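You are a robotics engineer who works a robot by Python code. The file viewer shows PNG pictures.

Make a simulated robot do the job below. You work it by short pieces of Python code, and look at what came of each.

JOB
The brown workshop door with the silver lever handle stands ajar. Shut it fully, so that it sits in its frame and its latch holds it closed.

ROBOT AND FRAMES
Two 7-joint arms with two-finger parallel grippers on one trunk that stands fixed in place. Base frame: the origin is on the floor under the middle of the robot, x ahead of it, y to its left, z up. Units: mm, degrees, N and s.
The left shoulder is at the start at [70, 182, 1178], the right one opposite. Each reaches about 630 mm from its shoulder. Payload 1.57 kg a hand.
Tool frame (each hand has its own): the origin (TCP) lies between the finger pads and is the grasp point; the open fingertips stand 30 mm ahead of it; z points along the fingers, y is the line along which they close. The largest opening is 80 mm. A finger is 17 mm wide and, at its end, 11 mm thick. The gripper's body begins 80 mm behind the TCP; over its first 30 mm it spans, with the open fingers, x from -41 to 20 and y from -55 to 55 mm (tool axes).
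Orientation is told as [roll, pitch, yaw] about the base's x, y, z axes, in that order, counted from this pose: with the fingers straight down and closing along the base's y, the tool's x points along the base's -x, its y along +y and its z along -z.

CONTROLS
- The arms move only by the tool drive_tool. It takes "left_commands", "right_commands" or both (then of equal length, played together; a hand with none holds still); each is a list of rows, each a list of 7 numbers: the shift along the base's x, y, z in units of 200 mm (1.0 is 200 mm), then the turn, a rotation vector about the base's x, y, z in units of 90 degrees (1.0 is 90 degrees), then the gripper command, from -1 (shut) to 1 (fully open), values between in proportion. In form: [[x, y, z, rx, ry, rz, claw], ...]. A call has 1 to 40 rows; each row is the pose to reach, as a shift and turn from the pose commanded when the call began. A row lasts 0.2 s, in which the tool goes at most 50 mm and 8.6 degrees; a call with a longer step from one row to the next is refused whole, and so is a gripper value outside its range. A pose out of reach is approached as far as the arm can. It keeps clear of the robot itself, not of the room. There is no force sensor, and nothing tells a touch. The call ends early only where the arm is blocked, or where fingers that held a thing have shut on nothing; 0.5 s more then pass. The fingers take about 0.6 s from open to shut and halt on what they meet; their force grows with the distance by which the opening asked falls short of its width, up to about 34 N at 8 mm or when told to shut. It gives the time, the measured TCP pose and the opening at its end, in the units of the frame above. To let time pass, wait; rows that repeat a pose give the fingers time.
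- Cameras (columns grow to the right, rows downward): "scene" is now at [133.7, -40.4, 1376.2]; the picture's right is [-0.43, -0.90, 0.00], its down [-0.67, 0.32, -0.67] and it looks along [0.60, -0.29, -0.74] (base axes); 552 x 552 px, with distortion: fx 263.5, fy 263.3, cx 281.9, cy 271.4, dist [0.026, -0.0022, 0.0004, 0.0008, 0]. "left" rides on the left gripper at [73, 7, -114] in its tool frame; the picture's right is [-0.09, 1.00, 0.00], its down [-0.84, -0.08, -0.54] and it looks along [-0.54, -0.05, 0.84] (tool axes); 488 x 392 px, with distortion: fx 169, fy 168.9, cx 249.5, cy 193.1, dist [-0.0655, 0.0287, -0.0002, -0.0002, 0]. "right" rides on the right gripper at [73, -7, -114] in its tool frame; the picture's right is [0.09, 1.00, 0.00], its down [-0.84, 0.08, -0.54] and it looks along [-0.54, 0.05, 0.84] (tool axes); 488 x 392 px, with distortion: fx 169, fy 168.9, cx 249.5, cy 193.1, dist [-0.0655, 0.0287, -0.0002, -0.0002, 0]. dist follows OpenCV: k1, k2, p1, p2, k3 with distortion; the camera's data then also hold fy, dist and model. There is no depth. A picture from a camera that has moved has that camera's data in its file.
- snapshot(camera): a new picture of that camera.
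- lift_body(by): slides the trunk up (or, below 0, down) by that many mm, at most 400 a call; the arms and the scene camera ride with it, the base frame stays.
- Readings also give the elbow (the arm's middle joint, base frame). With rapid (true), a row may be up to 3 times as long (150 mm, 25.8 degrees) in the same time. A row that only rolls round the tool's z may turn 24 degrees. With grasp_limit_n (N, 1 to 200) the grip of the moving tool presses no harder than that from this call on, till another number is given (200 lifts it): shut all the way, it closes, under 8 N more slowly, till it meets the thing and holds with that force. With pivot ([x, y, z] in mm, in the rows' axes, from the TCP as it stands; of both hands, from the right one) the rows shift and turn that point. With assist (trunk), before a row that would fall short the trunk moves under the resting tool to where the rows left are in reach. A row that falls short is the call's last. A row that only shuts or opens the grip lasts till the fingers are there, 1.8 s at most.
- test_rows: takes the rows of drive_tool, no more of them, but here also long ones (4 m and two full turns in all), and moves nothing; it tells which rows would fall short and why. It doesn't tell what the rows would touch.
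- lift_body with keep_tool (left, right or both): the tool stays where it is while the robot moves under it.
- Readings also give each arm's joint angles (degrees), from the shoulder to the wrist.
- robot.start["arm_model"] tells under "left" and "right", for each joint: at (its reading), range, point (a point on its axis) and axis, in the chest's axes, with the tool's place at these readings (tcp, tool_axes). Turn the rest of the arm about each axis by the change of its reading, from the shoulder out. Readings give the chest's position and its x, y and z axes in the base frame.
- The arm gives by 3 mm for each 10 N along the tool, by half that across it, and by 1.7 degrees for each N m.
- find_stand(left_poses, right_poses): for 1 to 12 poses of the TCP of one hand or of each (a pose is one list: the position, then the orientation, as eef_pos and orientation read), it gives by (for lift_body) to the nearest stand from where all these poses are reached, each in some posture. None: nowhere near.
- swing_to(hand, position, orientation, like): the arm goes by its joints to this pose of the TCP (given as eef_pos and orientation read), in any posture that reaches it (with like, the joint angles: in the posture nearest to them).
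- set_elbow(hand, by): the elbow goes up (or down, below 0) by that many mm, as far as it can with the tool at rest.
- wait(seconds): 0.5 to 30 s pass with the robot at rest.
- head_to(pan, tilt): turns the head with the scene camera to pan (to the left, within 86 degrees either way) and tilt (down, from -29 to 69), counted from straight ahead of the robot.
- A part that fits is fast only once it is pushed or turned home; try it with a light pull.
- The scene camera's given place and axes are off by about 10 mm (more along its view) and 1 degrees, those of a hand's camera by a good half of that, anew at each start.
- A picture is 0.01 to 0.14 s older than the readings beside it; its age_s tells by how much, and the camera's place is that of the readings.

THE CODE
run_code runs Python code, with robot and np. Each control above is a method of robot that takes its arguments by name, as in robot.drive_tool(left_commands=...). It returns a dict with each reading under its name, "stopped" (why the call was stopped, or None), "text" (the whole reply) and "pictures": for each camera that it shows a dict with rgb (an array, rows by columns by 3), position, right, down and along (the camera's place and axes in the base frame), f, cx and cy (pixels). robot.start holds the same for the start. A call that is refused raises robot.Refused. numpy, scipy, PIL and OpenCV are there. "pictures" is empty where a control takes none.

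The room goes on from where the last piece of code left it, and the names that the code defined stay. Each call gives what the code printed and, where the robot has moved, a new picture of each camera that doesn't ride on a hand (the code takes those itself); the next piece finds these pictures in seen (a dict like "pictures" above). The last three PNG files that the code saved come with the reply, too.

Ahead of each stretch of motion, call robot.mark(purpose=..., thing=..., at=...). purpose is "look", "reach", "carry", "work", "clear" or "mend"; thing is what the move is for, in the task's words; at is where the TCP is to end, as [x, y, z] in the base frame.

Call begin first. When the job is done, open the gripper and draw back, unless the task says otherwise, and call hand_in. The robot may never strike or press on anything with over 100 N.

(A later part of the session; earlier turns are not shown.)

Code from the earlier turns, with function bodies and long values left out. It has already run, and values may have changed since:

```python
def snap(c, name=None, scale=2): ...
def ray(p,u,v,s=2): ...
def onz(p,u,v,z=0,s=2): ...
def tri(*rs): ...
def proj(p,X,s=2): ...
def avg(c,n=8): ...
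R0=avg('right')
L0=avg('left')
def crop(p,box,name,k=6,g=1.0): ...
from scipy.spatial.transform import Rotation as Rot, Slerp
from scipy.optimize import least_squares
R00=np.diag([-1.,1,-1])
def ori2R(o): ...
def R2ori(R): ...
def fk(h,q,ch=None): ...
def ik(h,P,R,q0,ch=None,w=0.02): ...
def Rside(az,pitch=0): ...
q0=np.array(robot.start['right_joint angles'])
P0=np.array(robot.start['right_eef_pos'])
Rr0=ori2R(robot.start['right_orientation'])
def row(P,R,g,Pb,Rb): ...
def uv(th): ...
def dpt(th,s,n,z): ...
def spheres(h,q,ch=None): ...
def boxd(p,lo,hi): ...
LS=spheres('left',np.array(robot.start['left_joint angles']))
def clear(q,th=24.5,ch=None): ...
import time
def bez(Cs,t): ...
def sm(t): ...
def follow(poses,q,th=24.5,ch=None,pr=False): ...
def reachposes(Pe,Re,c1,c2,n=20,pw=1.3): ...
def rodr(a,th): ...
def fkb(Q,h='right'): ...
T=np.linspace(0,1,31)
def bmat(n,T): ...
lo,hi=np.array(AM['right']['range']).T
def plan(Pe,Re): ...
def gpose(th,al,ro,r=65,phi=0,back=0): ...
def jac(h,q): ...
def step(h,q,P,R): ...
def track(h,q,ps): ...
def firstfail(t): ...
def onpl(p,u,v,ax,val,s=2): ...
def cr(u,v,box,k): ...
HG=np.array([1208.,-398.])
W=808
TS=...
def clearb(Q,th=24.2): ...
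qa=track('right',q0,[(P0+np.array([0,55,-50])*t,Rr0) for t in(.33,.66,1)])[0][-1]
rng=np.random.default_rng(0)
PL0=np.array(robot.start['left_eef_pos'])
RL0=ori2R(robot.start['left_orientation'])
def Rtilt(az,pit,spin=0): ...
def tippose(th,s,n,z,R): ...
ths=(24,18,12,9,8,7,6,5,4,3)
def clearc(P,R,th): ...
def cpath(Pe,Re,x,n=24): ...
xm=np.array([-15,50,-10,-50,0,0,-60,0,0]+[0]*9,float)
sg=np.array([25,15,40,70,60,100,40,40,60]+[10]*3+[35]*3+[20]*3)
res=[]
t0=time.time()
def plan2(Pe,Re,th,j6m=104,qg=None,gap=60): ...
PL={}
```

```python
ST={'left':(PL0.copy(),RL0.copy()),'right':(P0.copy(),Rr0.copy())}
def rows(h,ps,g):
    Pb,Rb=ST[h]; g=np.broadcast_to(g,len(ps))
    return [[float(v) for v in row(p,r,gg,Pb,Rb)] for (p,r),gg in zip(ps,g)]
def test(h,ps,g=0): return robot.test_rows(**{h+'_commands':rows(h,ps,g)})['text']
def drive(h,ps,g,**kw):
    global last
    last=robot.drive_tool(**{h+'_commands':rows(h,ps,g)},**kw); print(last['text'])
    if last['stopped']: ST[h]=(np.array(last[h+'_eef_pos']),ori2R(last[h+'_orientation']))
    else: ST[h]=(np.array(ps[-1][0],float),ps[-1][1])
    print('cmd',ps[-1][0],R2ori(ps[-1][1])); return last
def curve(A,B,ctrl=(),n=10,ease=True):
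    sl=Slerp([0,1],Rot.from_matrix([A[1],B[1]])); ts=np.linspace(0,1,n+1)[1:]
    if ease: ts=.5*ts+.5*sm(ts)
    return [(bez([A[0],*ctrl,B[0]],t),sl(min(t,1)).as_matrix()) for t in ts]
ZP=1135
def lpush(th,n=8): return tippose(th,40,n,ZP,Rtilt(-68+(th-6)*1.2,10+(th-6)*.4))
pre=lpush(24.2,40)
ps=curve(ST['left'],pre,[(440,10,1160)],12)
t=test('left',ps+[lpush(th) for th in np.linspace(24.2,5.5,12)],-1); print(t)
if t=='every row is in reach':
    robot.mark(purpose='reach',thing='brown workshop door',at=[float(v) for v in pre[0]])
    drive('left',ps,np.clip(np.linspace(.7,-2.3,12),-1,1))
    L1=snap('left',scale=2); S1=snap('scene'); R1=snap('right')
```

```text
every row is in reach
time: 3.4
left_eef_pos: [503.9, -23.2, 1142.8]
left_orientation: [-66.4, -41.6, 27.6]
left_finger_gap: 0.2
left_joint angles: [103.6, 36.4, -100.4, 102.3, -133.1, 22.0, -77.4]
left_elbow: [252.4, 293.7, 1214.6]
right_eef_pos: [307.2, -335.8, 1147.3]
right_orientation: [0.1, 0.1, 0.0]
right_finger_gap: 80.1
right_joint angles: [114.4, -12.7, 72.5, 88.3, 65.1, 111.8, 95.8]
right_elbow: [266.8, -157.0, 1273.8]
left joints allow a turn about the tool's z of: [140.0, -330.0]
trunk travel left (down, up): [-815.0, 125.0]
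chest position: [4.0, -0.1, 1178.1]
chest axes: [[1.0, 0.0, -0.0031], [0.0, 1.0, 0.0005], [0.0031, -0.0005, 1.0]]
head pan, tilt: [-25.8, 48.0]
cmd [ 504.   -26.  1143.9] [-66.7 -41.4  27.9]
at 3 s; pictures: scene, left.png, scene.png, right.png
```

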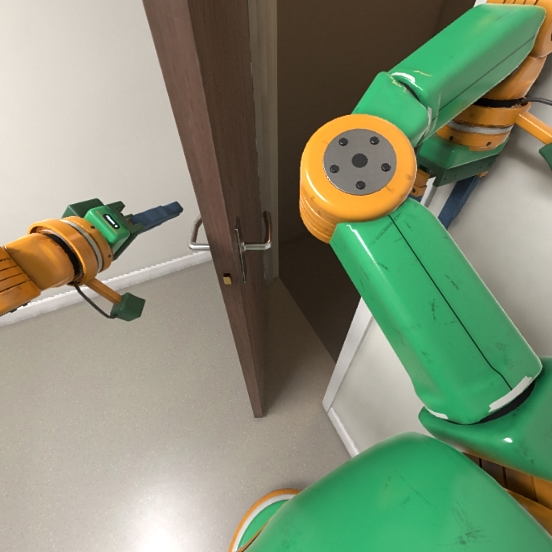

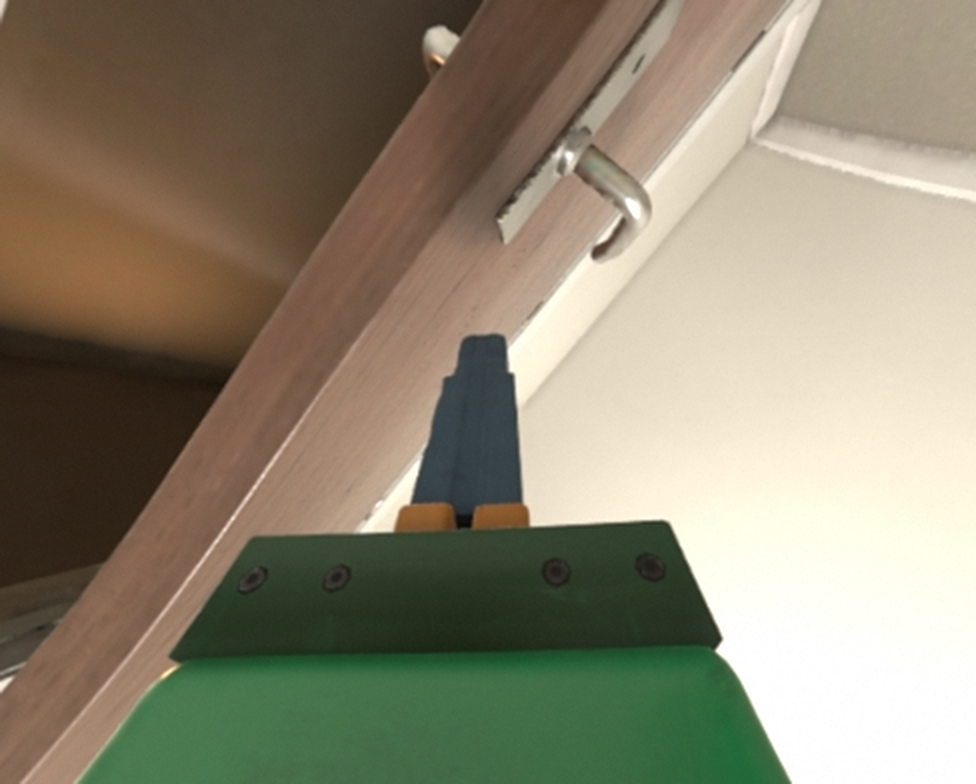

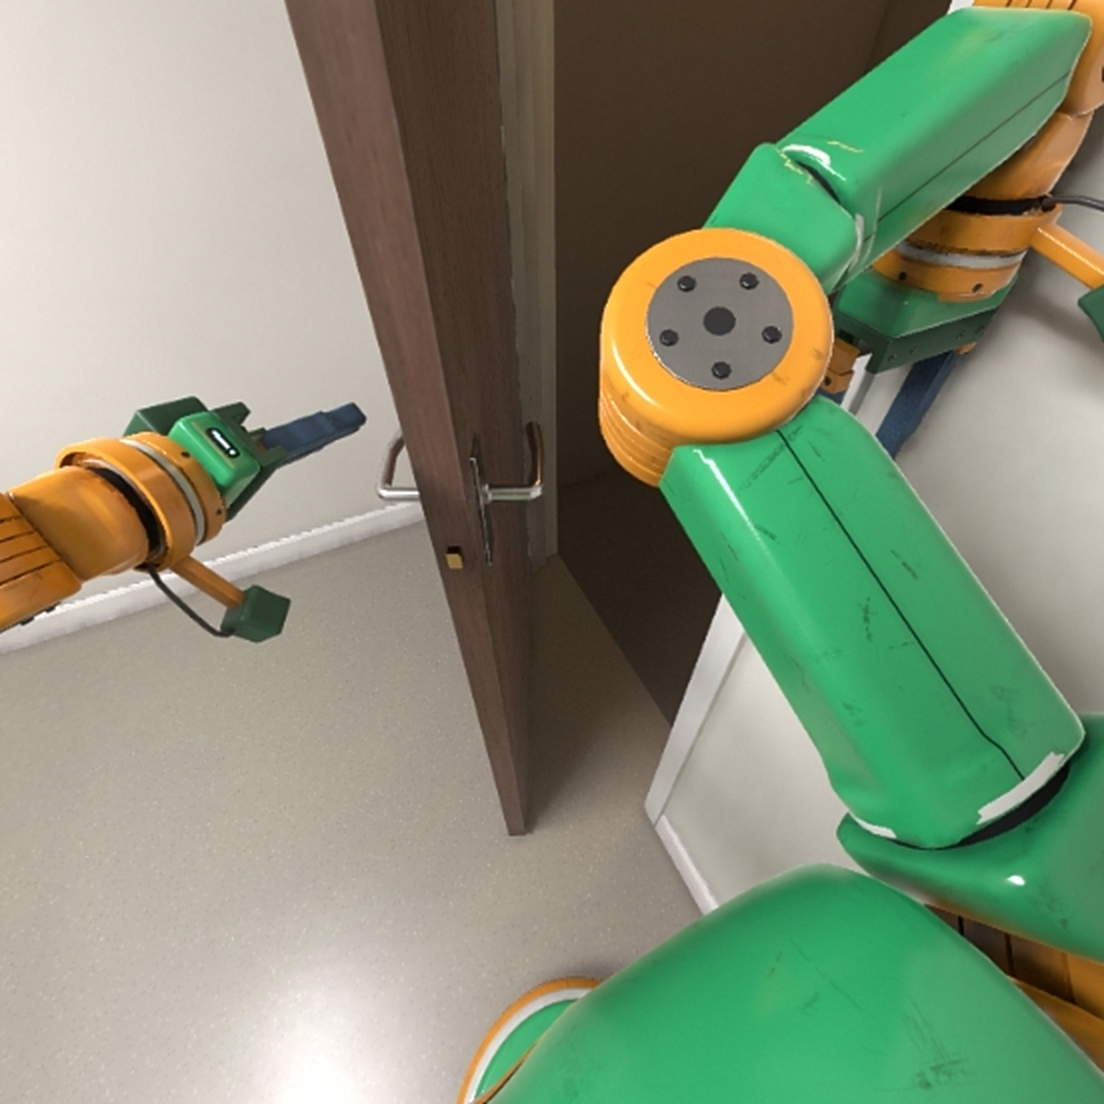

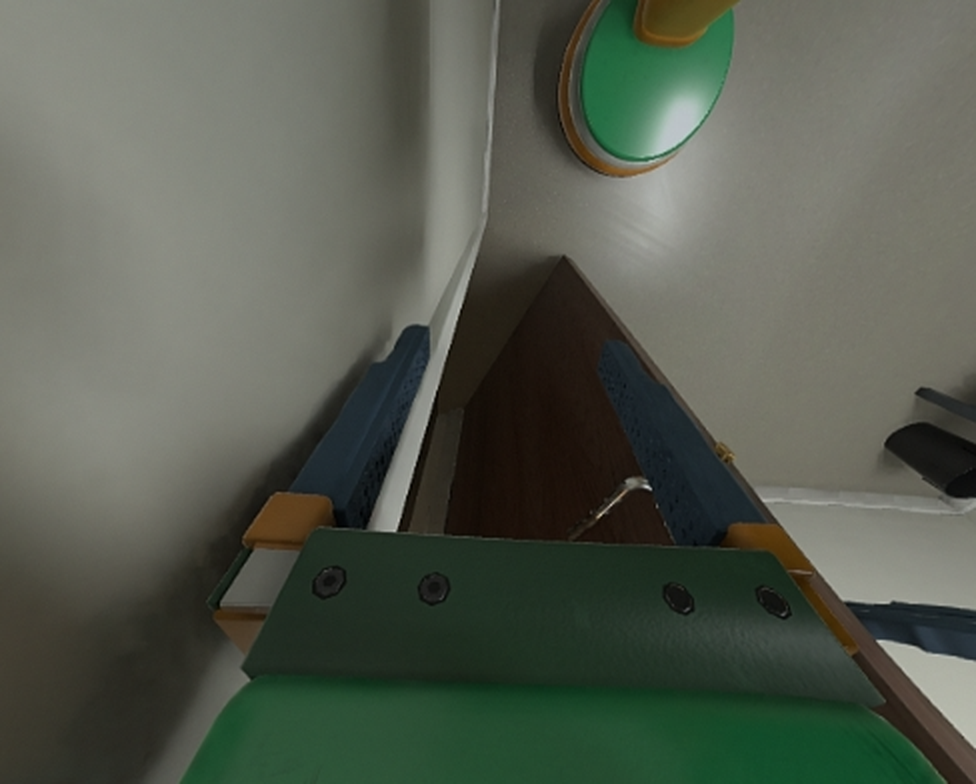

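```python
print('elbow',tri(ray(L1,637,203),ray(S1,384,492),ray(L0,482,454)))
print('tip',tri(ray(L1,599,255),ray(L0,455,502)))
print('neck base',tri(ray(L1,572,151),ray(L0,447,443)))
print('back elbow',tri(ray(L1,438,43),ray(S1,538,492),ray(R1,634,484)))
def vline(obs):
    rs=[ray(p,u,v) for p,u,v in obs]
    A=np.array([[-d[1],d[0]]/np.hypot(d[0],d[1]) for o,d in rs]); b=np.array([a@o[:2] for a,(o,d) in zip(A,rs)])
    x=np.linalg.lstsq(A,b,rcond=None)[0]; return x,A@x-b
print('room corner',vline([(L1,300,420),(L1,200,550),(L0,433,520),(L0,460,385),(S1,283,0),(S1,390,388),(R1,976,707),(R1,800,555)]))
print('back corner',vline([(L1,486,0),(L1,225,382),(L0,378,525),(L0,445,325),(S1,372,0),(S1,445,400),(R1,930,735)]))
Pt=np.array(last['left_eef_pos'])+ori2R(last['left_orientation'])[:,2]*30
print('tip',Pt,proj(S1,Pt),proj(L1,Pt))
crop(L1,(230,0,360,150),'a.png',7); crop(S1,(150,180,290,300),'b.png',7)
```

```text
elbow (array([ 545. ,  -50.3, 1032.2]), [1.3, 3.7, 4.9])
tip (array([ 646.7, -102.4, 1023.4]), [5.0, 5.0])
neck base (array([ 532.3,  -95.4, 1025.3]), [2.9, 2.9])
back elbow (array([ 491.8, -180.2, 1025. ]), [2.9, 3.0, 1.8])
room corner (array([464.6, -70.5]), array([ -5.4,  -2.1,   4.2,   2.4,   1.1,  -0. , -10.4,   6.1]))
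back corner (array([ 456.2, -106.4]), array([-4.6, -2.1,  4.2,  6. , -0.9, -3.2, -2.5]))
tip [ 523.7  -43.9 1133.8] [[353.9 414.9]] [[502.2 353.9]]
at 3 s; pictures: a.png, b.png
```

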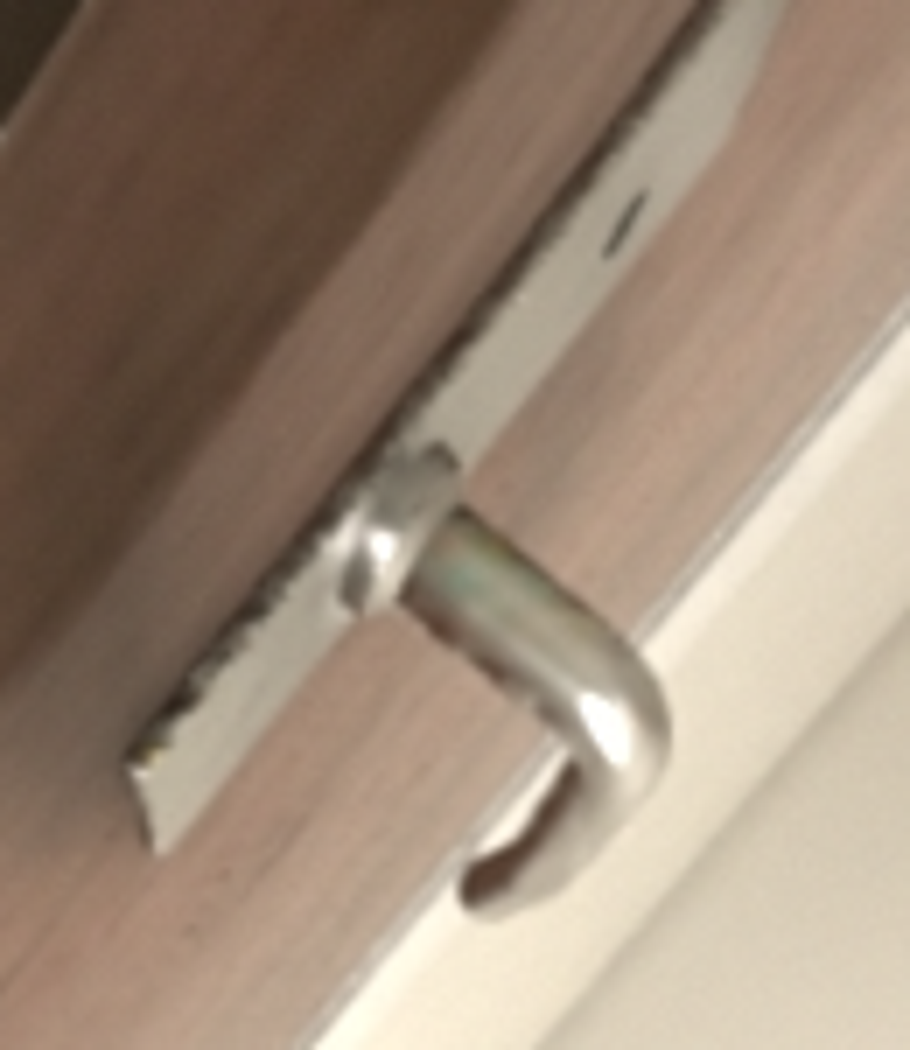

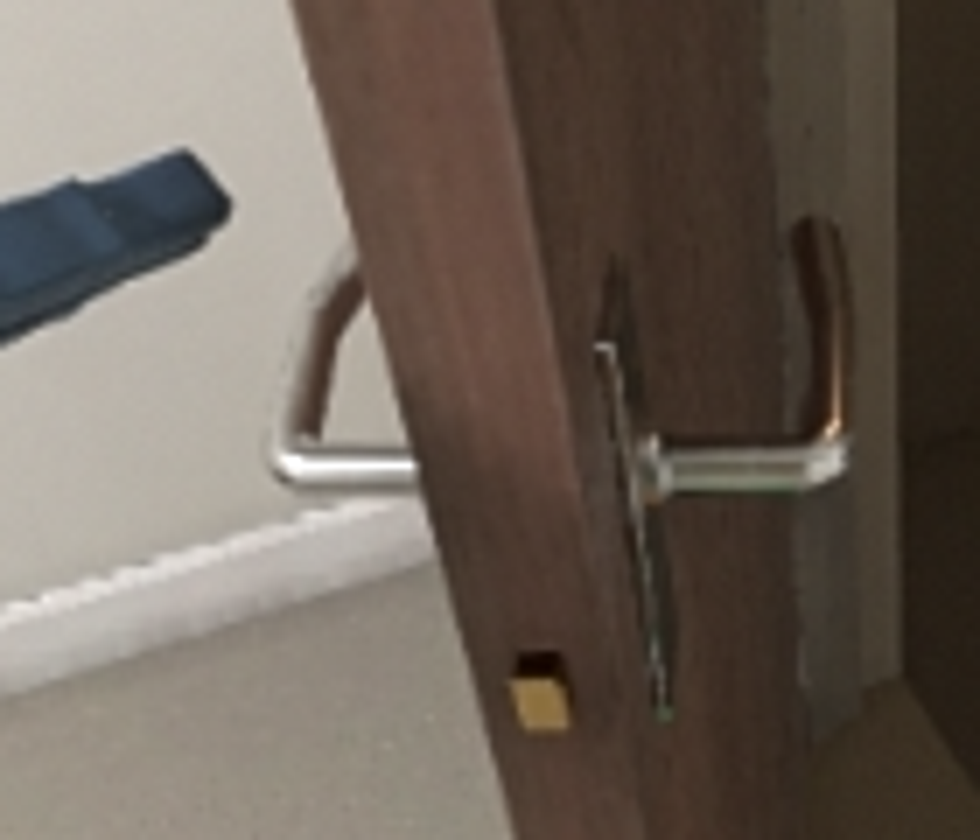

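```python
ss=sm(np.linspace(0,1,25)[1:]); tot=32+(24.2-5.5)*13.4
ps=[lpush(24.2,40-d) if d<32 else lpush(24.2-(d-32)/13.4) for d in ss*tot]
t=test('left',ps,-1); print(t)
if t=='every row is in reach':
    robot.mark(purpose='work',thing='brown workshop door',at=[float(v) for v in ps[-1][0]])
    drive('left',ps,-1)
    L2=snap('left'); S2=snap('scene'); R2=snap('right')
```

```text
every row is in reach
time: 8.8
left_eef_pos: [433.5, -287.3, 1140.2]
left_orientation: [-79.6, -20.8, 17.4]
left_finger_gap: 0.2
left_joint angles: [97.3, -19.2, -103.2, 53.1, -121.4, 2.1, -64.6]
left_elbow: [268.3, 87.9, 1199.2]
right_eef_pos: [307.7, -336.7, 1146.7]
right_orientation: [0.1, 0.1, 0.0]
right_finger_gap: 80.1
right_joint angles: [114.2, -13.0, 72.5, 88.7, 65.1, 111.8, 95.7]
right_elbow: [265.6, -155.1, 1273.6]
left joints allow a turn about the tool's z of: [150.0, -290.0]
trunk travel left (down, up): [-815.0, 125.0]
chest position: [4.7, -1.3, 1178.9]
chest axes: [[1.0, 0.0, -0.0029], [0.0, 1.0, 0.0018], [0.0029, -0.0018, 1.0]]
head pan, tilt: [-25.8, 48.0]
cmd [ 433.5 -288.9 1140.1] [-79.5 -21.1  17.6]
at 9 s; pictures: scene, left.png, scene.png, right.png
```

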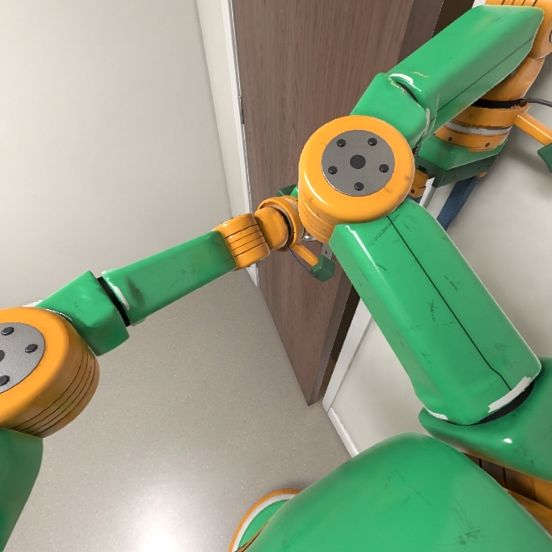

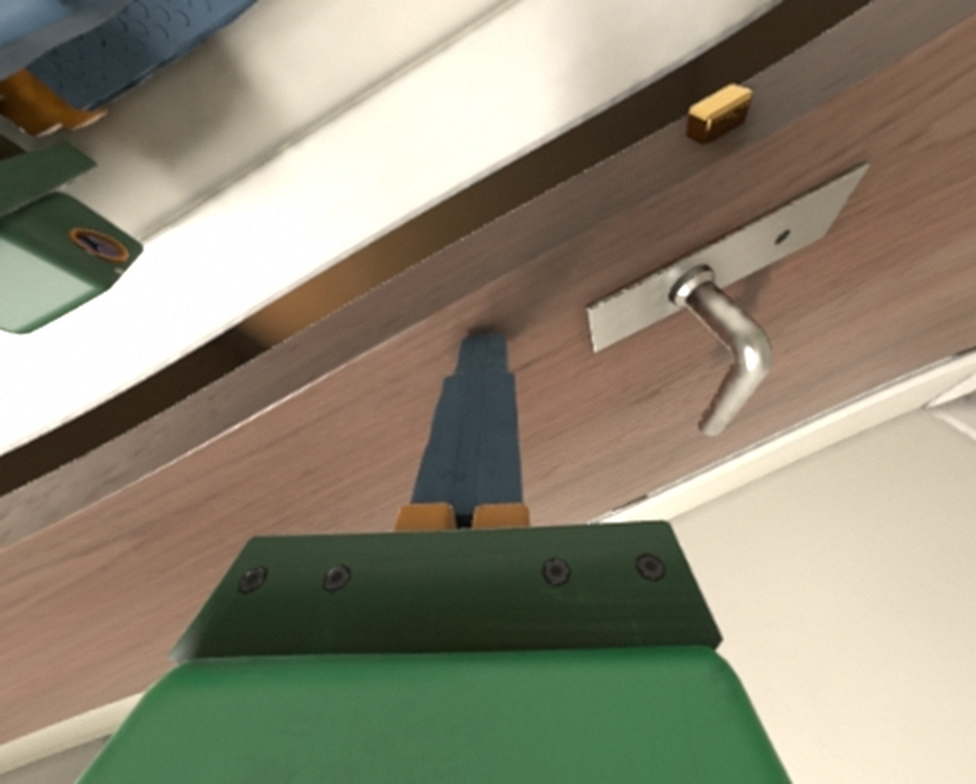

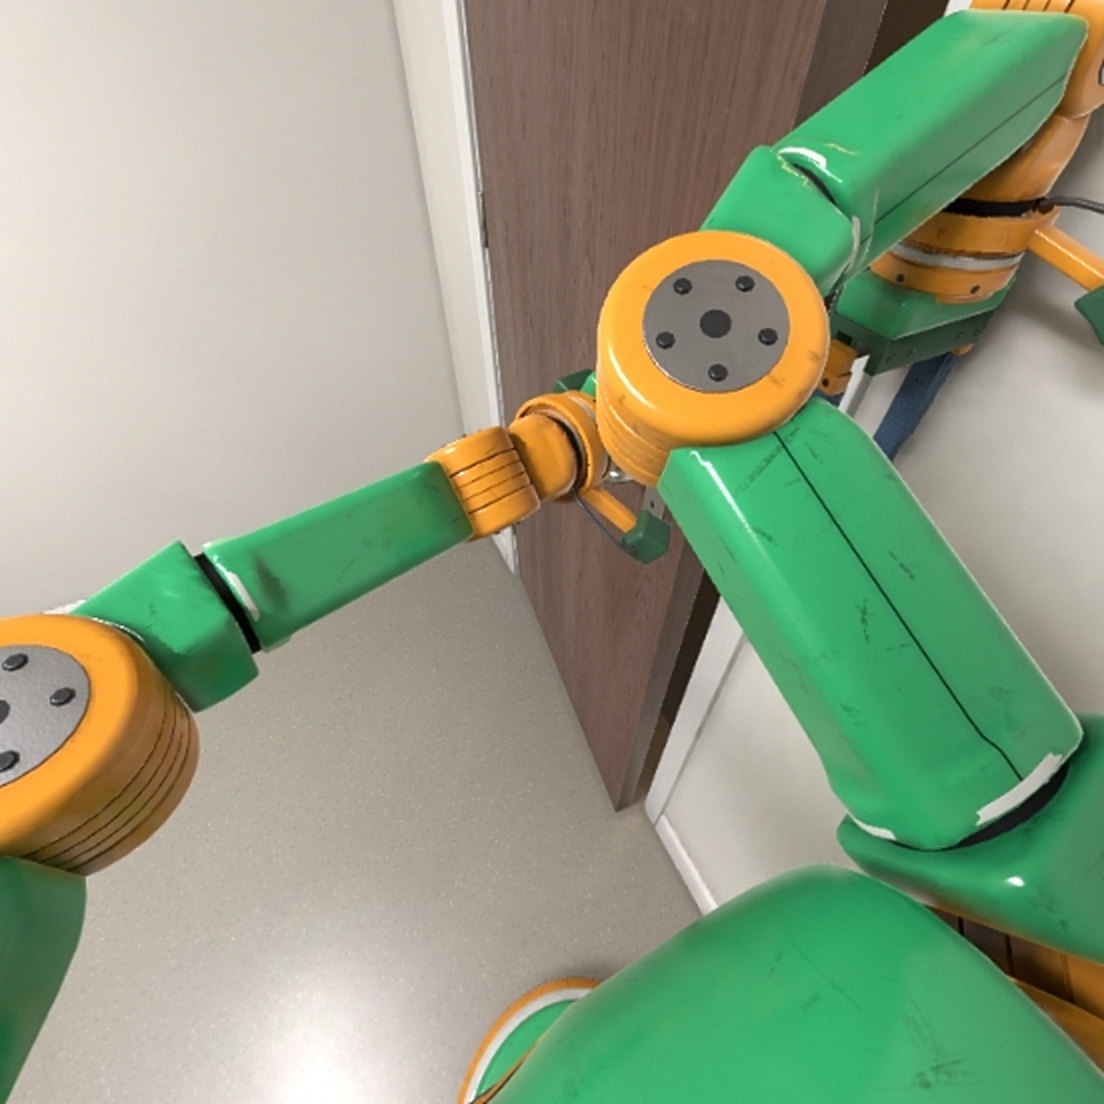

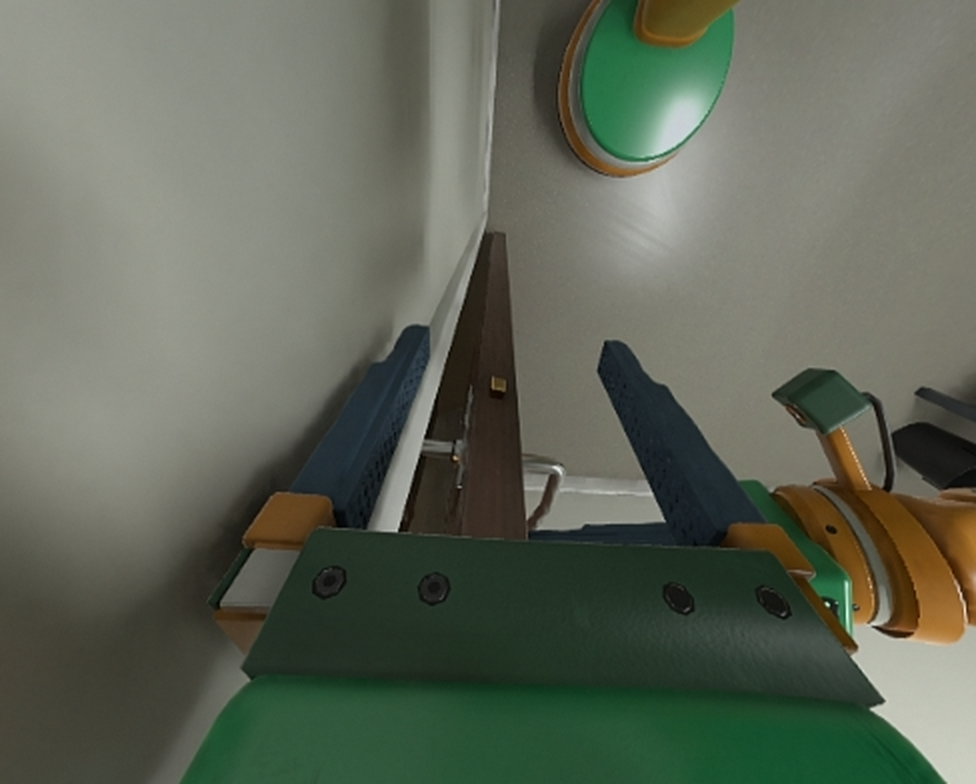

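```python
L2=avg('left');R2=avg('right');S2=avg('scene'); last2=last
crop(L2,(280,30,445,230),'a.png',6,.9); crop(R2,(190,150,330,280),'b.png',8,.6); crop(L2,(210,150,280,220),'c.png',10,.8)
print('elbow',tri(ray(L2,753,350),ray(R2,557,469)))
print('latch',tri(ray(L2,722,96),ray(R2,498,384)))
PR=np.array(last['right_eef_pos']);RR=ori2R(last['right_orientation'])
print(proj(R2,[PR+RR@[8.5,y,30] for y in(-51,-40,40,51)]))
```

```text
elbow (array([ 464. , -267.7, 1038.8]), [1.0, 1.0])
latch (array([ 392.6, -330.2, 1014.3]), [2.6, 2.6])
[[390.6 327.6]
 [414.5 329.5]
 [585.6 344.2]
 [608.2 346.3]]
at 9 s; pictures: a.png, b.png, c.png
```

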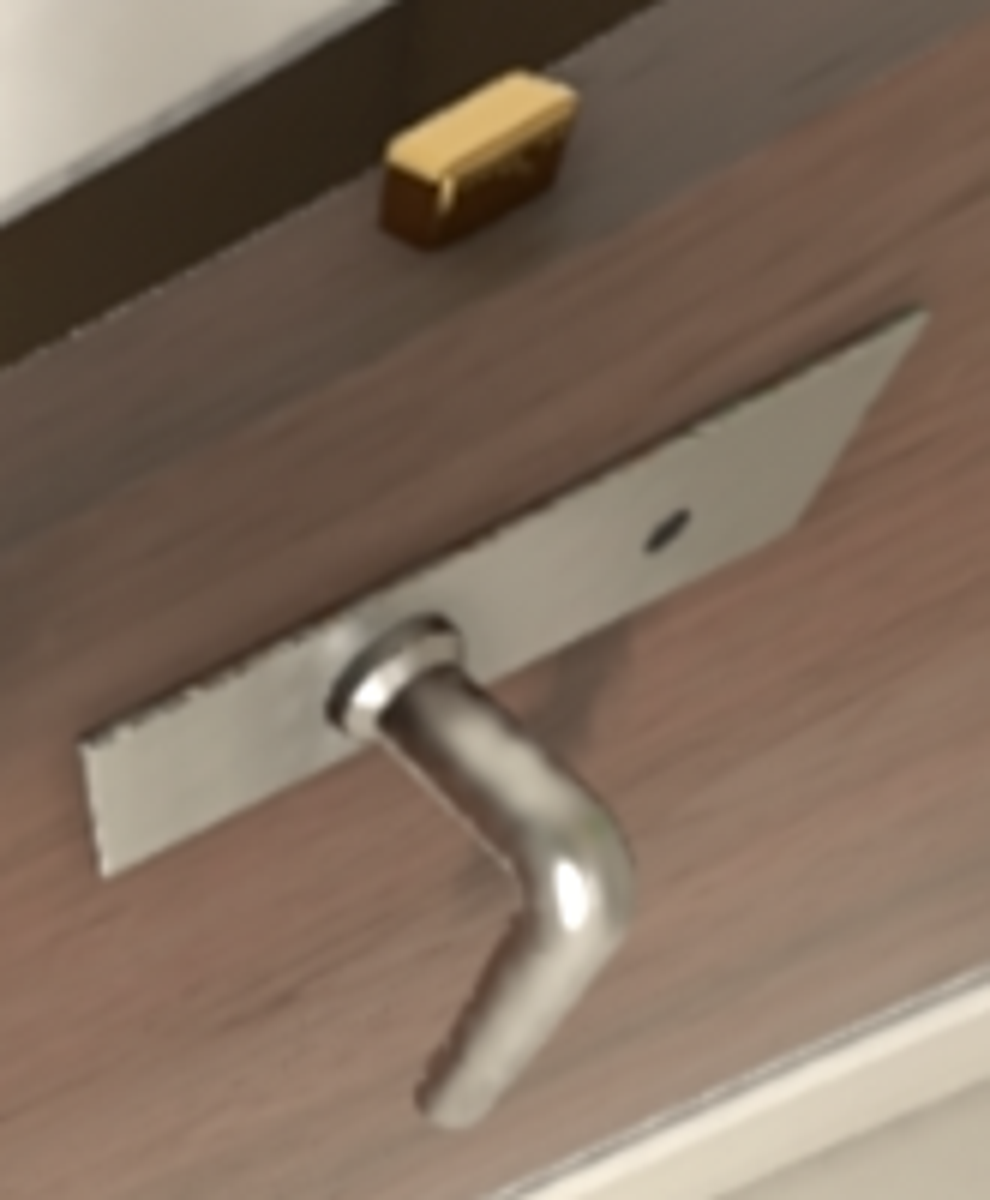

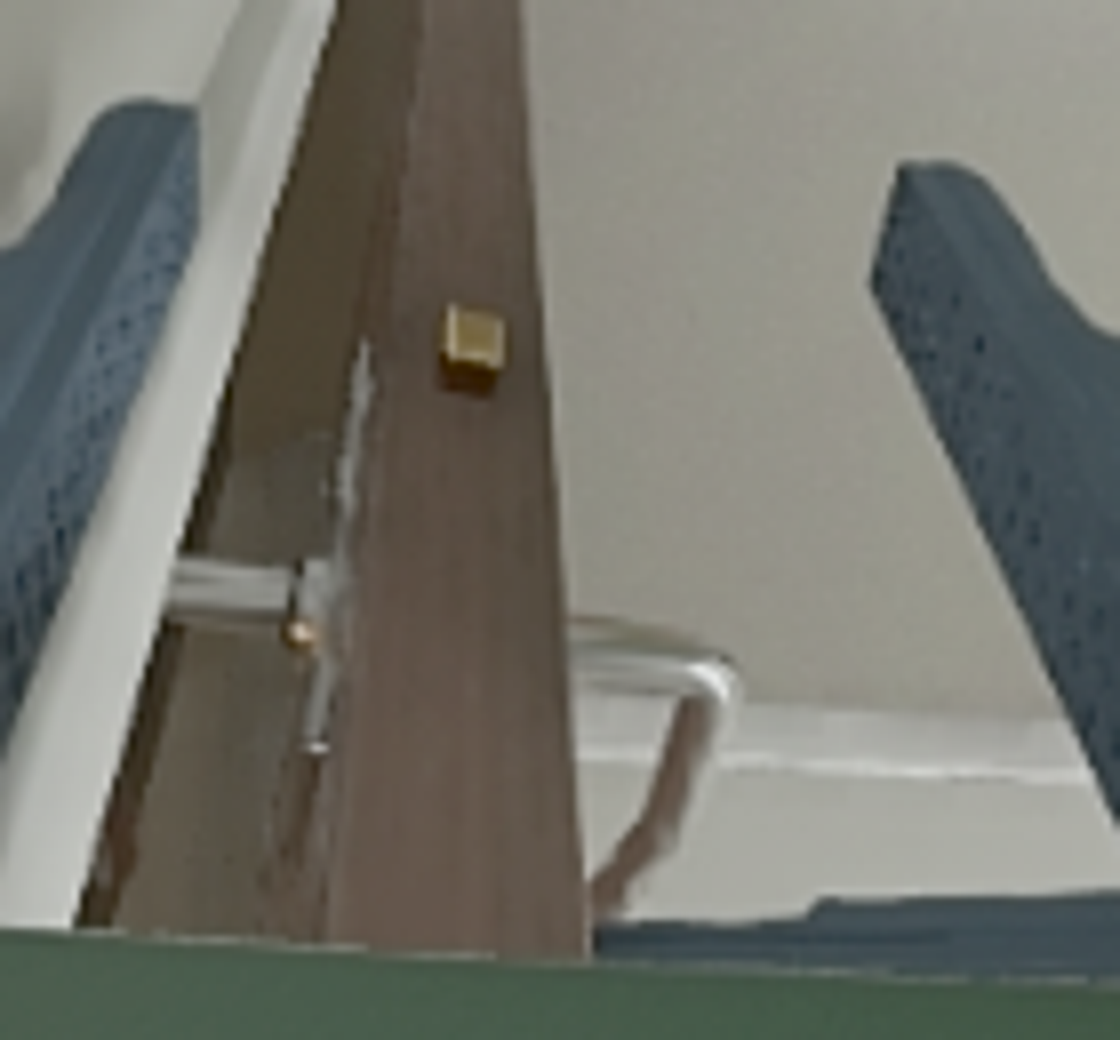

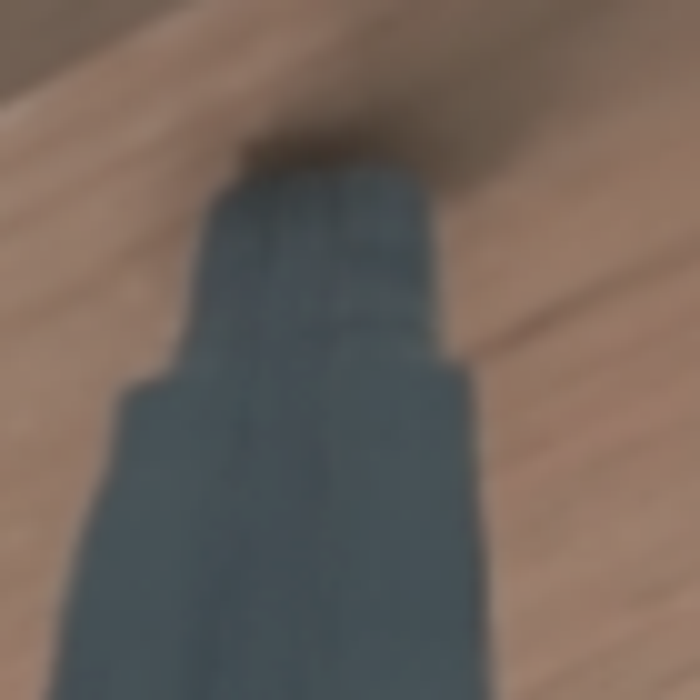

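```python
def corr(p,e):
    A=np.stack([p['right'],p['down'],p['along']],1); A2=A@Rot.from_rotvec(np.radians(e[:3])).as_matrix()
    q=dict(p); q['position']=p['position']+A@e[3:]; q['right'],q['down'],q['along']=A2.T; return q
names=dict(hx=1208,hy=-398,W=808,t0=24.2,t2=5.6,T=40,sb=62,nl=52,zl=1030,ls=-10,lz=1014,pt=1090,pb=890,pw=20,tl=115,tn=40,cx=392,cy=-383,co=342)
a=lambda u,v:cr(u,v,(280,30),6); b_=lambda u,v:cr(u,v,(190,150),8); s_=lambda u,v:cr(u,v,(150,180),7); l_=lambda u,v:cr(u,v,(230,0),7)
PIC={'L0':(L0,0),'L1':(L1,0),'L2':(L2,0),'R0':(R0,1),'R2':(R2,1),'S1':(S1,2),'S2':(S2,2)}
def DP(m,t,s,n,z):
    u,nn=uv(m[t]); return np.array([m['hx'],m['hy'],z])+u*(m['W']-s)+nn*n
F={'elb':lambda m:(m['sb']+2,m['nl']-2,m['zl']),'belb':lambda m:(m['sb']+2,-m['T']-m['nl']+2,m['zl']),'lat':lambda m:(m['ls'],-m['T']/2,m['lz']),
   'tip':lambda m:(m['sb']+m['tl'],m['tn'],m['zl']),'base':lambda m:(m['sb'],6,m['zl']),
   'p1':lambda m:(m['sb']-m['pw'],2,m['pt']),'p2':lambda m:(m['sb']+m['pw'],2,m['pt']),'p3':lambda m:(m['sb']-m['pw'],2,m['pb']),'p4':lambda m:(m['sb']+m['pw'],2,m['pb']),
   'q1':lambda m:(m['sb']-m['pw'],-m['T']-2,m['pt']),'q3':lambda m:(m['sb']-m['pw'],-m['T']-2,m['pb']),'bot':lambda m:(0,0,8),'bbot':lambda m:(0,-m['T'],8),'hbot':lambda m:(m['W'],0,8)}
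OB=[('L2','t2','elb',a(570,865)),('L2','t2','tip',a(455,1098)),('L2','t2','base',a(395,675)),('L2','t2','lat',a(483,124)),('L2','t2','p1',a(83,748)),('L2','t2','p2',a(106,878)),('L2','t2','p3',a(930,310)),('L2','t2','p4',a(797,523)),
('R2','t2','elb',b_(710,675)),('R2','t2','lat',b_(474,337)),('R2','t2','q1',b_(314,746)),('R2','t2','q3',b_(364,342)),('R2','t2','bot',(505,233)),
('L1','t0','elb',l_(615,715)),('L1','t0','tip',l_(490,890)),('L1','t0','base',l_(400,527)),('L1','t0','p1',l_(135,770)),('L1','t0','p2',l_(162,856)),('L1','t0','belb',(438,43)),
('S1','t0','elb',s_(292,462)),('S1','t0','belb',s_(828,462)),('S1','t0','lat',s_(540,703)),('S1','t0','q1',s_(607,346)),('S1','t0','q3',s_(665,716)),('S1','t0','bot',(509,835)),('S1','t0','bbot',(526,834)),
('L0','t0','lat',(441,382)),('L0','t0','elb',(482,454)),('L0','t0','tip',(455,501)),('L0','t0','bot',(486,241)),('R0','t0','belb',(634,484)),('R0','t0','bbot',(565,255)),('S2','t2','bot',(617,811)),('S2','t2','hbot',(519,577))]
LN=[('L1','t0',0,(300,420)),('L1','t0',0,(200,550)),('L0','t0',0,(433,520)),('S1','t0',0,(283,0)),('L1','t0',1,(486,0)),('L1','t0',1,(225,382)),('S1','t0',1,(372,0)),
('R2','t2',0,b_(590,940)),('R2','t2',0,b_(523,0)),('R2','t2',1,b_(328,930)),('L2','t2',0,(200,447)),('L2','t2',0,a(990,15)),('L2','t2',1,a(0,372)),('L2','t2',1,(250,359)),('S2','t2',0,(827,0)),('S2','t2',1,(888,0))]
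CL=[('L2','cx',a(0,230)),('L2','cx',(235,326)),('R2','cx',b_(72,925)),('R2','cx',b_(338,0)),('L0','cx',(165,365)),('L0','cx',(360,250)),('S2','cx',(948,5)),('S2','cx',(720,595)),('R0','co',cr(80,1045,(170,90),6)),('L0','co',(250,272))]
PRt=np.array(last2['right_eef_pos']),ori2R(last2['right_orientation']); PLt=np.array(last2['left_eef_pos']),ori2R(last2['left_orientation'])
FX=[('R2',PRt[0]+PRt[1]@[8.5,-40,30],b_(195,103)),('R2',PRt[0]+PRt[1]@[8.5,40,30],b_(900,161)),('L2',PLt[0]+PLt[1]@[8.5,0,30],(484.6,332)),('L0',PL0+RL0@[8.5,-40,30],(399.6,341)),('L0',PL0+RL0@[8.5,40,30],(571,328)),('S1',Pt,s_(208,183))]
EXTRA=[]
def ba():
    keys=list(names)
    def f(x):
        E=x[:18].reshape(3,6); m=dict(zip(keys,x[18:])); C={k:corr(p,E[i]) for k,(p,i) in PIC.items()}; r=[]
        for k,t,ft,o in OB: r+=list((proj(C[k],DP(m,t,*F[ft](m)))[0]-o)/2.5)
        for k,X,o in FX: r+=list((proj(C[k],X)[0]-o)/1.5)
        def ln(k,X,o):
            o_,d=ray(C[k],*o); w=X[:2]-o_[:2]; return (d[0]*w[1]-d[1]*w[0])/np.linalg.norm(w)*2*C[k]['f']/2.5
        for k,t,bk,o in LN: r.append(ln(k,DP(m,t,0,-bk*m['T'],0),o))
        for k,c,o in CL: r.append(ln(k,np.array([m[c],m['cy']]),o))
        return np.r_[r,(E/np.array([[.6]*3+[5]*3]*2+[[1]*3+[9]*3])).ravel()]
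    s=least_squares(f,np.r_[np.zeros(18),list(names.values())],loss='soft_l1',x_scale='jac')
    return s.x[:18].reshape(3,6),dict(zip(keys,s.x[18:])),s
E,M,s=ba(); print(E); print({k:round(float(v),1) for k,v in M.items()}); print(np.sqrt(np.mean(s.fun**2)),np.abs(s.fun).max())
print('spindle',DP(M,'t2',M['sb'],M['nl'],M['zl']),'face at 40',DP(M,'t2',40,0,0),'edge',DP(M,'t2',0,0,0))
```

```text
[[-0.2  0.7 -0.4  4.5  0.1 -3.3]
 [-0.1 -0.2 -0.1 -7.1  1.2  3.5]
 [ 0.4  0.1 -0.2 -0.8  4.6 -3.4]]
{'hx': 1173.6, 'hy': -385.1, 'W': 763.4, 't0': 24.4, 't2': 5.0, 'T': 38.9, 'sb': 61.8, 'nl': 54.7, 'zl': 1020.7, 'ls': -10.9, 'lz': 1001.8, 'pt': 1079.4, 'pb': 930.1, 'pw': 19.7, 'tl': 103.2, 'tn': 50.7, 'cx': 402.9, 'cy': -389.4, 'co': 351.9}
0.6900481153805865 2.5484445334563284
spindle [ 479.5 -269.3 1020.7] face at 40 [ 453.  -321.9    0. ] edge [ 413.1 -318.4    0. ]
at 9 s; pictures: none, as the robot has not moved
```

```python
HG=np.array([M['hx'],M['hy']]);W=M['W'];ZL=M['zl']+1;SB=M['sb'];NL=M['nl'];TH2=M['t2']
def plan3(Pe,Re,th,ylim):
    qe,_=ik('right',Pe,Re,np.array([25,-10,-10,85,110,70,130.]))
    B=bmat(4,T); ramp=np.minimum(1,T*5)
    lo3=np.tile(lo+10,(len(T),1)); hi3=np.tile(hi-10,(len(T),1)); lo3[:,1]=-19; hi3[:,5]=113-5*np.minimum(1,T*2.5)
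    def f(x):
        Q=B@np.vstack([q0,x.reshape(4,7)]); c,P,R,pts=clearb(Q,th)
        need=np.tile([25,28,15,-100,20.],(len(T),1)); need[:,0]=25*ramp; need[:,1]=20+8*ramp
        w=pts[:,5]-pts[:,1]; dif=90+np.degrees(np.arctan2(w[:,2],w[:,0]))-Q[:,0]
        dR=np.degrees(Rot.from_matrix(R[1:]@R[:-1].transpose(0,2,1)).as_rotvec())
        return np.r_[np.maximum(need-c,0).ravel()*3,np.diff(Q,axis=0).ravel()*1.5,np.diff(P,axis=0).ravel()*.8,dR.ravel()*3,(np.maximum(lo3-Q,0)+np.maximum(Q-hi3,0)).ravel()*8,np.maximum(12+15*ramp-dif,0)*2,np.maximum(pts[:,5,1]-(ylim+(1200-pts[:,5,2])*.5),0),(P[-1]-Pe)*10,np.degrees(Rot.from_matrix(R[-1]@Re.T).as_rotvec())*30]
    x0=np.array([[80,-15,40,100,55,110,100],[50,-15,10,100,60,100,100],[30,-10,-15,100,90,90,120],qe])
    s=least_squares(f,x0.ravel(),max_nfev=60)
    return np.vstack([q0,s.x.reshape(4,7)])
def rpath(C,Pe,n=22):
    t=np.linspace(0,1,n+1); t=.4*t+.6*sm(t); P,R,_=fkb(bmat(4,t)@C)
    P=P+(P0-P[0])*(1-t)[:,None]+(Pe-P[-1])*t[:,None]+np.outer(8*np.minimum(1,t*25)*np.clip(1.5-t*3,0,1),[0,1,0])
    return list(zip(P[1:],R[1:]))
Lpark=(np.array([445.,5,1195]),Rtilt(-66,22))
def both(pl,pr,lead):
    pr=[ST['right']]*lead+pr; return pl+[pl[-1]]*(len(pr)-len(pl)),pr
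PL={}
for al,ro,yl in [(42,80,-165),(42,80,-185),(42,65,-165)]:
    Pe,Re=gpose(TH2,al,ro,back=55)
    C=plan3(Pe,Re,TH2,yl); Q=bmat(4,T)@C; c,P,R,pts=clearb(Q,TH2); pr=rpath(C,Pe); PL[al,ro,yl]=pr
    cc=clearc(np.array([p for p,r in pr]),np.array([r for p,r in pr]),TH2)
    print(al,ro,yl,c[5:].min(0),cc[:12,0],'len',np.linalg.norm(np.diff(P,axis=0),axis=1).sum().round())
    for i in range(0,31,6): print('  ',Q[i],P[i],pts[i,5],pts[i,3])
    rest=[gpose(TH2,al,ro),gpose(TH2,al,ro,phi=15),gpose(TH2,al,ro,phi=30),gpose(TH2-1,al,ro,phi=45),gpose(-.8,al,ro,phi=45),gpose(-.8,al,ro,phi=20),gpose(-.8,al,ro),gpose(0,al,ro,back=100)]
    pl,pr2=both(curve(ST['left'],Lpark,n=10),pr+rest,4)
    print(robot.test_rows(left_commands=rows('left',pl,-1),right_commands=rows('right',pr2,.25))['text'])
```

```text
42 80 -165 [19.6 25.3  8.7 41.9 54.5] [ 1.1  8.7 15.5 21.7 21.6 21.5 22.  23.  24.8 28.1 34.4 45.8] len 400.0
   [114.4 -12.8  72.5  88.3  65.2 111.8  95.9] [ 305.7 -334.6 1147.6] [ 305.  -334.3 1357.6] [ 266.1 -153.8 1273.7]
   [ 64.8 -21.3  40.5 101.6  90.7 112.1 128.4] [ 328.6 -329.2 1040.4] [ 359.6 -244.6 1230.1] [ 266.7 -115.5 1104.1]
   [ 25.9 -19.2   7.7 109.6 100.1 106.6 150.1] [ 327.  -315.1  985.3] [ 341.6 -152.9 1117.9] [ 181.  -112.4 1000.8]
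   [  1.3 -16.9 -12.  116.9  97.4  87.8 159.6] [ 345.3 -281.   978. ] [ 281.1  -96.1 1054.2] [  97.1 -113.2  970.5]
   [ -2.8 -17.5 -15.1 116.1  92.2  64.4 159.5] [ 400.5 -246.5 1019. ] [ 270.2  -83.3 1041.5] [  82.2 -110.2  970.2]
   [ 22.8 -16.   -7.9  88.5  99.5  61.7 156.6] [ 506.5 -235.1 1028.6] [ 362.9  -83.8 1052.8] [ 172.  -118.1  993.4]
right hand would fall short: row 10, 11, 12, 13, 14, 15, 16, 17, 18, 19, 20, 21, 22, 23, 24, 25, 26, 27, 28, 29, 30, 31, 32, 33, 34 (row 10: the arm would meet the robot's body; short by 15.0 mm and 6.0 degrees; another posture of the arm reaches the last pose; with assist the robot looks for a place from which the rows are in reach)
42 80 -185 [17.4 25.7  8.4 25.6 35. ] [ 1.6  8.4 14.8 21.4 21.3 21.1 21.8 22.7 23.3 23.3 23.5 28.7] len 402.0
   [114.4 -12.8  72.5  88.3  65.2 111.8  95.9] [ 305.7 -334.6 1147.6] [ 305.  -334.3 1357.6] [ 266.1 -153.8 1273.7]
   [ 72.  -21.5  40.6  98.5  84.5 112.2 129.4] [ 329.8 -330.5 1075.9] [ 360.8 -240.4 1263.1] [ 274.2 -114.8 1129.4]
   [ 29.5 -19.4   9.6 108.3  95.7 106.5 148.8] [ 324.1 -323.2 1002.7] [ 348.  -157.4 1129.3] [ 191.8 -112.1 1008.1]
   [ -3.9 -16.4  -9.3 121.   95.2  81.  159.2] [ 333.2 -301.2  985.5] [ 266.1 -111.4 1045.2] [  78.5 -116.1  968.1]
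   [-13.  -15.9 -13.5 124.   90.6  51.2 162.3] [ 387.1 -250.  1028.9] [ 238.1 -102.  1029.5] [  44.9 -116.5  969.4]
   [ 22.8 -15.1  -8.7  88.6 100.4  62.4 156.6] [ 506.5 -235.5 1028.4] [ 362.6  -84.4 1052.7] [ 172.3 -121.   992.6]
right hand would fall short: row 11, 12, 13, 14, 15, 16, 17, 18, 19, 20, 21, 22, 23, 24, 25, 26, 27, 28, 29, 30, 31, 34 (row 11: the arm would meet the robot's body; short by 21.0 mm and 7.0 degrees; another posture of the arm reaches the last pose; with assist the robot looks for a place from which the rows are in reach)
42 65 -165 [16.6 26.3  8.9 50.  49.4] [ 1.5  9.5 18.  20.8 22.2 23.  23.  24.7 28.5 34.5 42.9 54.1] len 384.0
   [114.4 -12.8  72.5  88.3  65.2 111.8  95.9] [ 305.7 -334.6 1147.6] [ 305.  -334.3 1357.6] [ 266.1 -153.8 1273.7]
   [ 60.9 -21.4  33.6 100.2  87.7 112.3 131.2] [ 326.  -329.7 1050.6] [ 367.9 -222.5 1226.3] [ 261.3 -113.1 1092.7]
   [ 23.1 -18.    1.8 110.3  99.9 106.4 153.6] [ 334.2 -306.6  991.6] [ 336.3 -135.6 1113.5] [ 172.9 -114.5  995.1]
   [  1.8 -10.6 -17.2 120.6 103.8  92.9 161.9] [ 351.  -273.5  982.2] [ 272.4  -96.  1062.3] [  98.6 -134.5  964.9]
   [  1.   -5.5 -21.9 122.3 106.8  78.4 159.8] [ 399.6 -246.7 1019. ] [ 262.6  -92.7 1059.3] [  95.1 -151.9  961.3]
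   [ 28.3  -7.1 -14.6  96.6 121.9  77.6 155.8] [ 506.2 -238.4 1037.8] [ 361.5  -98.1 1096.8] [ 192.  -148.8  997.5]
right hand would fall short: row 10, 11, 12, 13, 14, 15, 16, 17, 18, 19, 20, 21, 22, 23, 24, 25, 26, 27, 28, 29, 30, 34 (row 10: the arm would meet the robot's body; short by 19.0 mm and 7.0 degrees; the last pose is in reach with the trunk moved by 50.0 mm; with assist the robot looks for a place from which the rows are in reach)
at 9 s; pictures: scene
```

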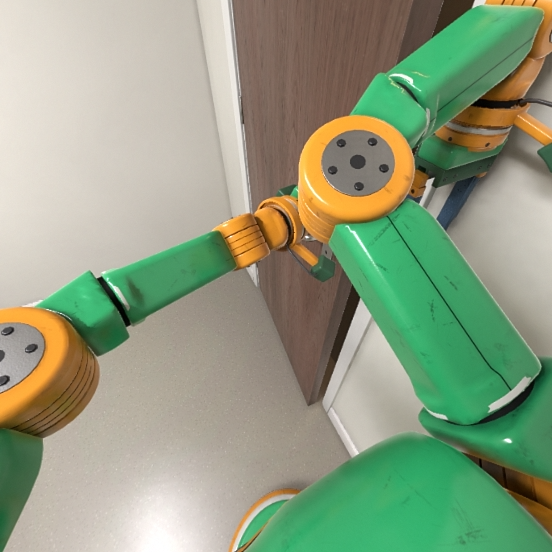

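```python
AL,RO=42,80
Pe,Re=gpose(TH2,AL,RO,back=55)
Q=plan2(Pe,Re,TH2); C=np.linalg.lstsq(bmat(4,T),Q,rcond=None)[0]
c,P,R,pts=clearb(Q,TH2)
for i in list(range(0,12))+[15,20,25,30]: print(i,Q[i],P[i],pts[i,5],c[i,:3])
def rpath2(tend,n,off):
    t=np.linspace(0,1,n+1); t=(.4*t+.6*sm(t))*tend; P,R,_=fkb(bmat(4,t)@C)
    P=P+(P0-P[0])+np.outer(off*np.minimum(1,t*40),[0,1,0])
    return list(zip(P[1:],R[1:]))
for off in (10,18):
    pr=rpath2(.36,16,off); pl,pr2=both(curve(ST['left'],Lpark,n=10),pr,4)
    print(clearc(np.array([p for p,r in pr]),np.array([r for p,r in pr]),TH2)[:,0],[round((p-210*r[:,2])[1]) for p,r in pr])
    print(robot.test_rows(left_commands=rows('left',pl,-1),right_commands=rows('right',pr2,.25))['text'])
```

```text
0 [114.4 -12.8  72.5  88.3  65.2 111.8  95.9] [ 305.7 -334.6 1147.6] [ 305.  -334.3 1357.6] [  1.4  53.3 163.8]
1 [102.4 -16.2  57.   90.5  67.6 112.7  99.9] [ 301.  -343.4 1154. ] [ 319.7 -295.3 1357.5] [  5.9  43.4 170.7]
2 [ 91.4 -18.4  43.4  93.   69.8 113.  103.7] [ 302.  -344.5 1159.8] [ 333.7 -255.5 1347.3] [  2.4  46.5 170. ]
3 [ 81.2 -19.5  31.5  95.8  71.7 112.7 107.4] [ 306.2 -341.1 1163.2] [ 344.1 -218.5 1329.4] [  5.1  44.  166.9]
4 [ 71.8 -19.9  21.1  98.7  73.4 112.  110.8] [ 311.8 -335.3 1164. ] [ 350.  -186.2 1306.8] [ 11.3  45.1 162. ]
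5 [ 63.3 -19.5  12.1 101.6  75.  111.  114.1] [ 317.8 -328.4 1162.6] [ 351.5 -159.  1282. ] [ 19.2  52.3 156.1]
6 [ 55.7 -18.7   4.4 104.4  76.5 109.8 117.1] [ 323.6 -321.3 1159.5] [ 349.2 -137.  1256.9] [ 23.8  62.8 149.6]
7 [ 48.9 -17.4  -2.1 107.1  77.8 108.4 120.1] [ 328.9 -314.1 1155.3] [ 344.2 -119.5 1232.8] [ 27.2  63.8 142.8]
8 [ 42.9 -15.9  -7.7 109.6  79.1 106.9 122.8] [ 333.8 -307.2 1150.5] [ 337.3 -106.  1210.5] [ 33.1  58.1 136.1]
9 [ 37.6 -14.3 -12.3 111.8  80.4 105.5 125.4] [ 338.3 -300.7 1145.2] [ 329.4  -95.8 1190.5] [ 40.2  52.6 129.3]
10 [ 33.1 -12.6 -16.2 113.7  81.6 104.1 127.8] [ 342.5 -294.6 1139.9] [ 321.4  -88.3 1172.9] [ 47.7  47.3 122.6]
11 [ 29.4 -10.9 -19.4 115.2  82.8 102.8 130.1] [ 346.7 -288.9 1134.5] [ 313.8  -82.8 1157.7] [ 54.6  42.2 115.9]
15 [ 20.7  -5.8 -26.8 117.2  88.   99.2 137.9] [ 365.8 -269.4 1113. ] [ 295.6  -71.5 1117.5] [77.2 28.6 87.5]
20 [ 20.8  -5.  -29.1 110.5  95.6  97.4 145.6] [ 401.5 -247.  1085. ] [ 306.   -60.4 1096.9] [100.9  35.6  44.2]
25 [ 25.8  -7.9 -27.5  97.6 104.   93.3 152.4] [ 450.1 -223.2 1056.5] [ 336.6  -49.1 1086.5] [139.6  63.1  14.9]
30 [ 26.   -4.  -21.2  88.3 110.9  74.6 160.3] [ 506.6 -235.  1028.6] [ 363.2  -83.6 1052.9] [150.2  59.4   8.8]
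[ 3.4 13.1 10.5  9.4 11.4 16.  22.3 26.2 28.8 33.5 39.1 44.8 50.1 54.5
 57.9 60.2] [-320, -296, -272, -245, -217, -189, -164, -143, -125, -111, -100, -92, -86, -81, -79, -77]
right hand would fall short: row 12 (row 12: the arm would meet the robot's body; short by 8.0 mm and 7.0 degrees; the last pose is in reach with the trunk moved by 50.0 mm; with assist the robot looks for a place from which the rows are in reach)
[ 6.4 20.4 18.5 17.4 19.4 24.  30.3 32.5 36.  41.2 47.  52.8 58.1 62.5
 65.9 68.2] [-316, -288, -264, -237, -209, -181, -156, -135, -117, -103, -92, -84, -78, -73, -71, -69]
right hand would fall short: row 12, 13, 14, 15, 16, 17, 18, 19, 20 (row 12: the arm would meet the robot's body; short by 8.0 mm and 7.0 degrees; the last pose is in reach with the trunk moved by 50.0 mm; with assist the robot looks for a place from which the rows are in reach)
at 9 s; pictures: scene
```

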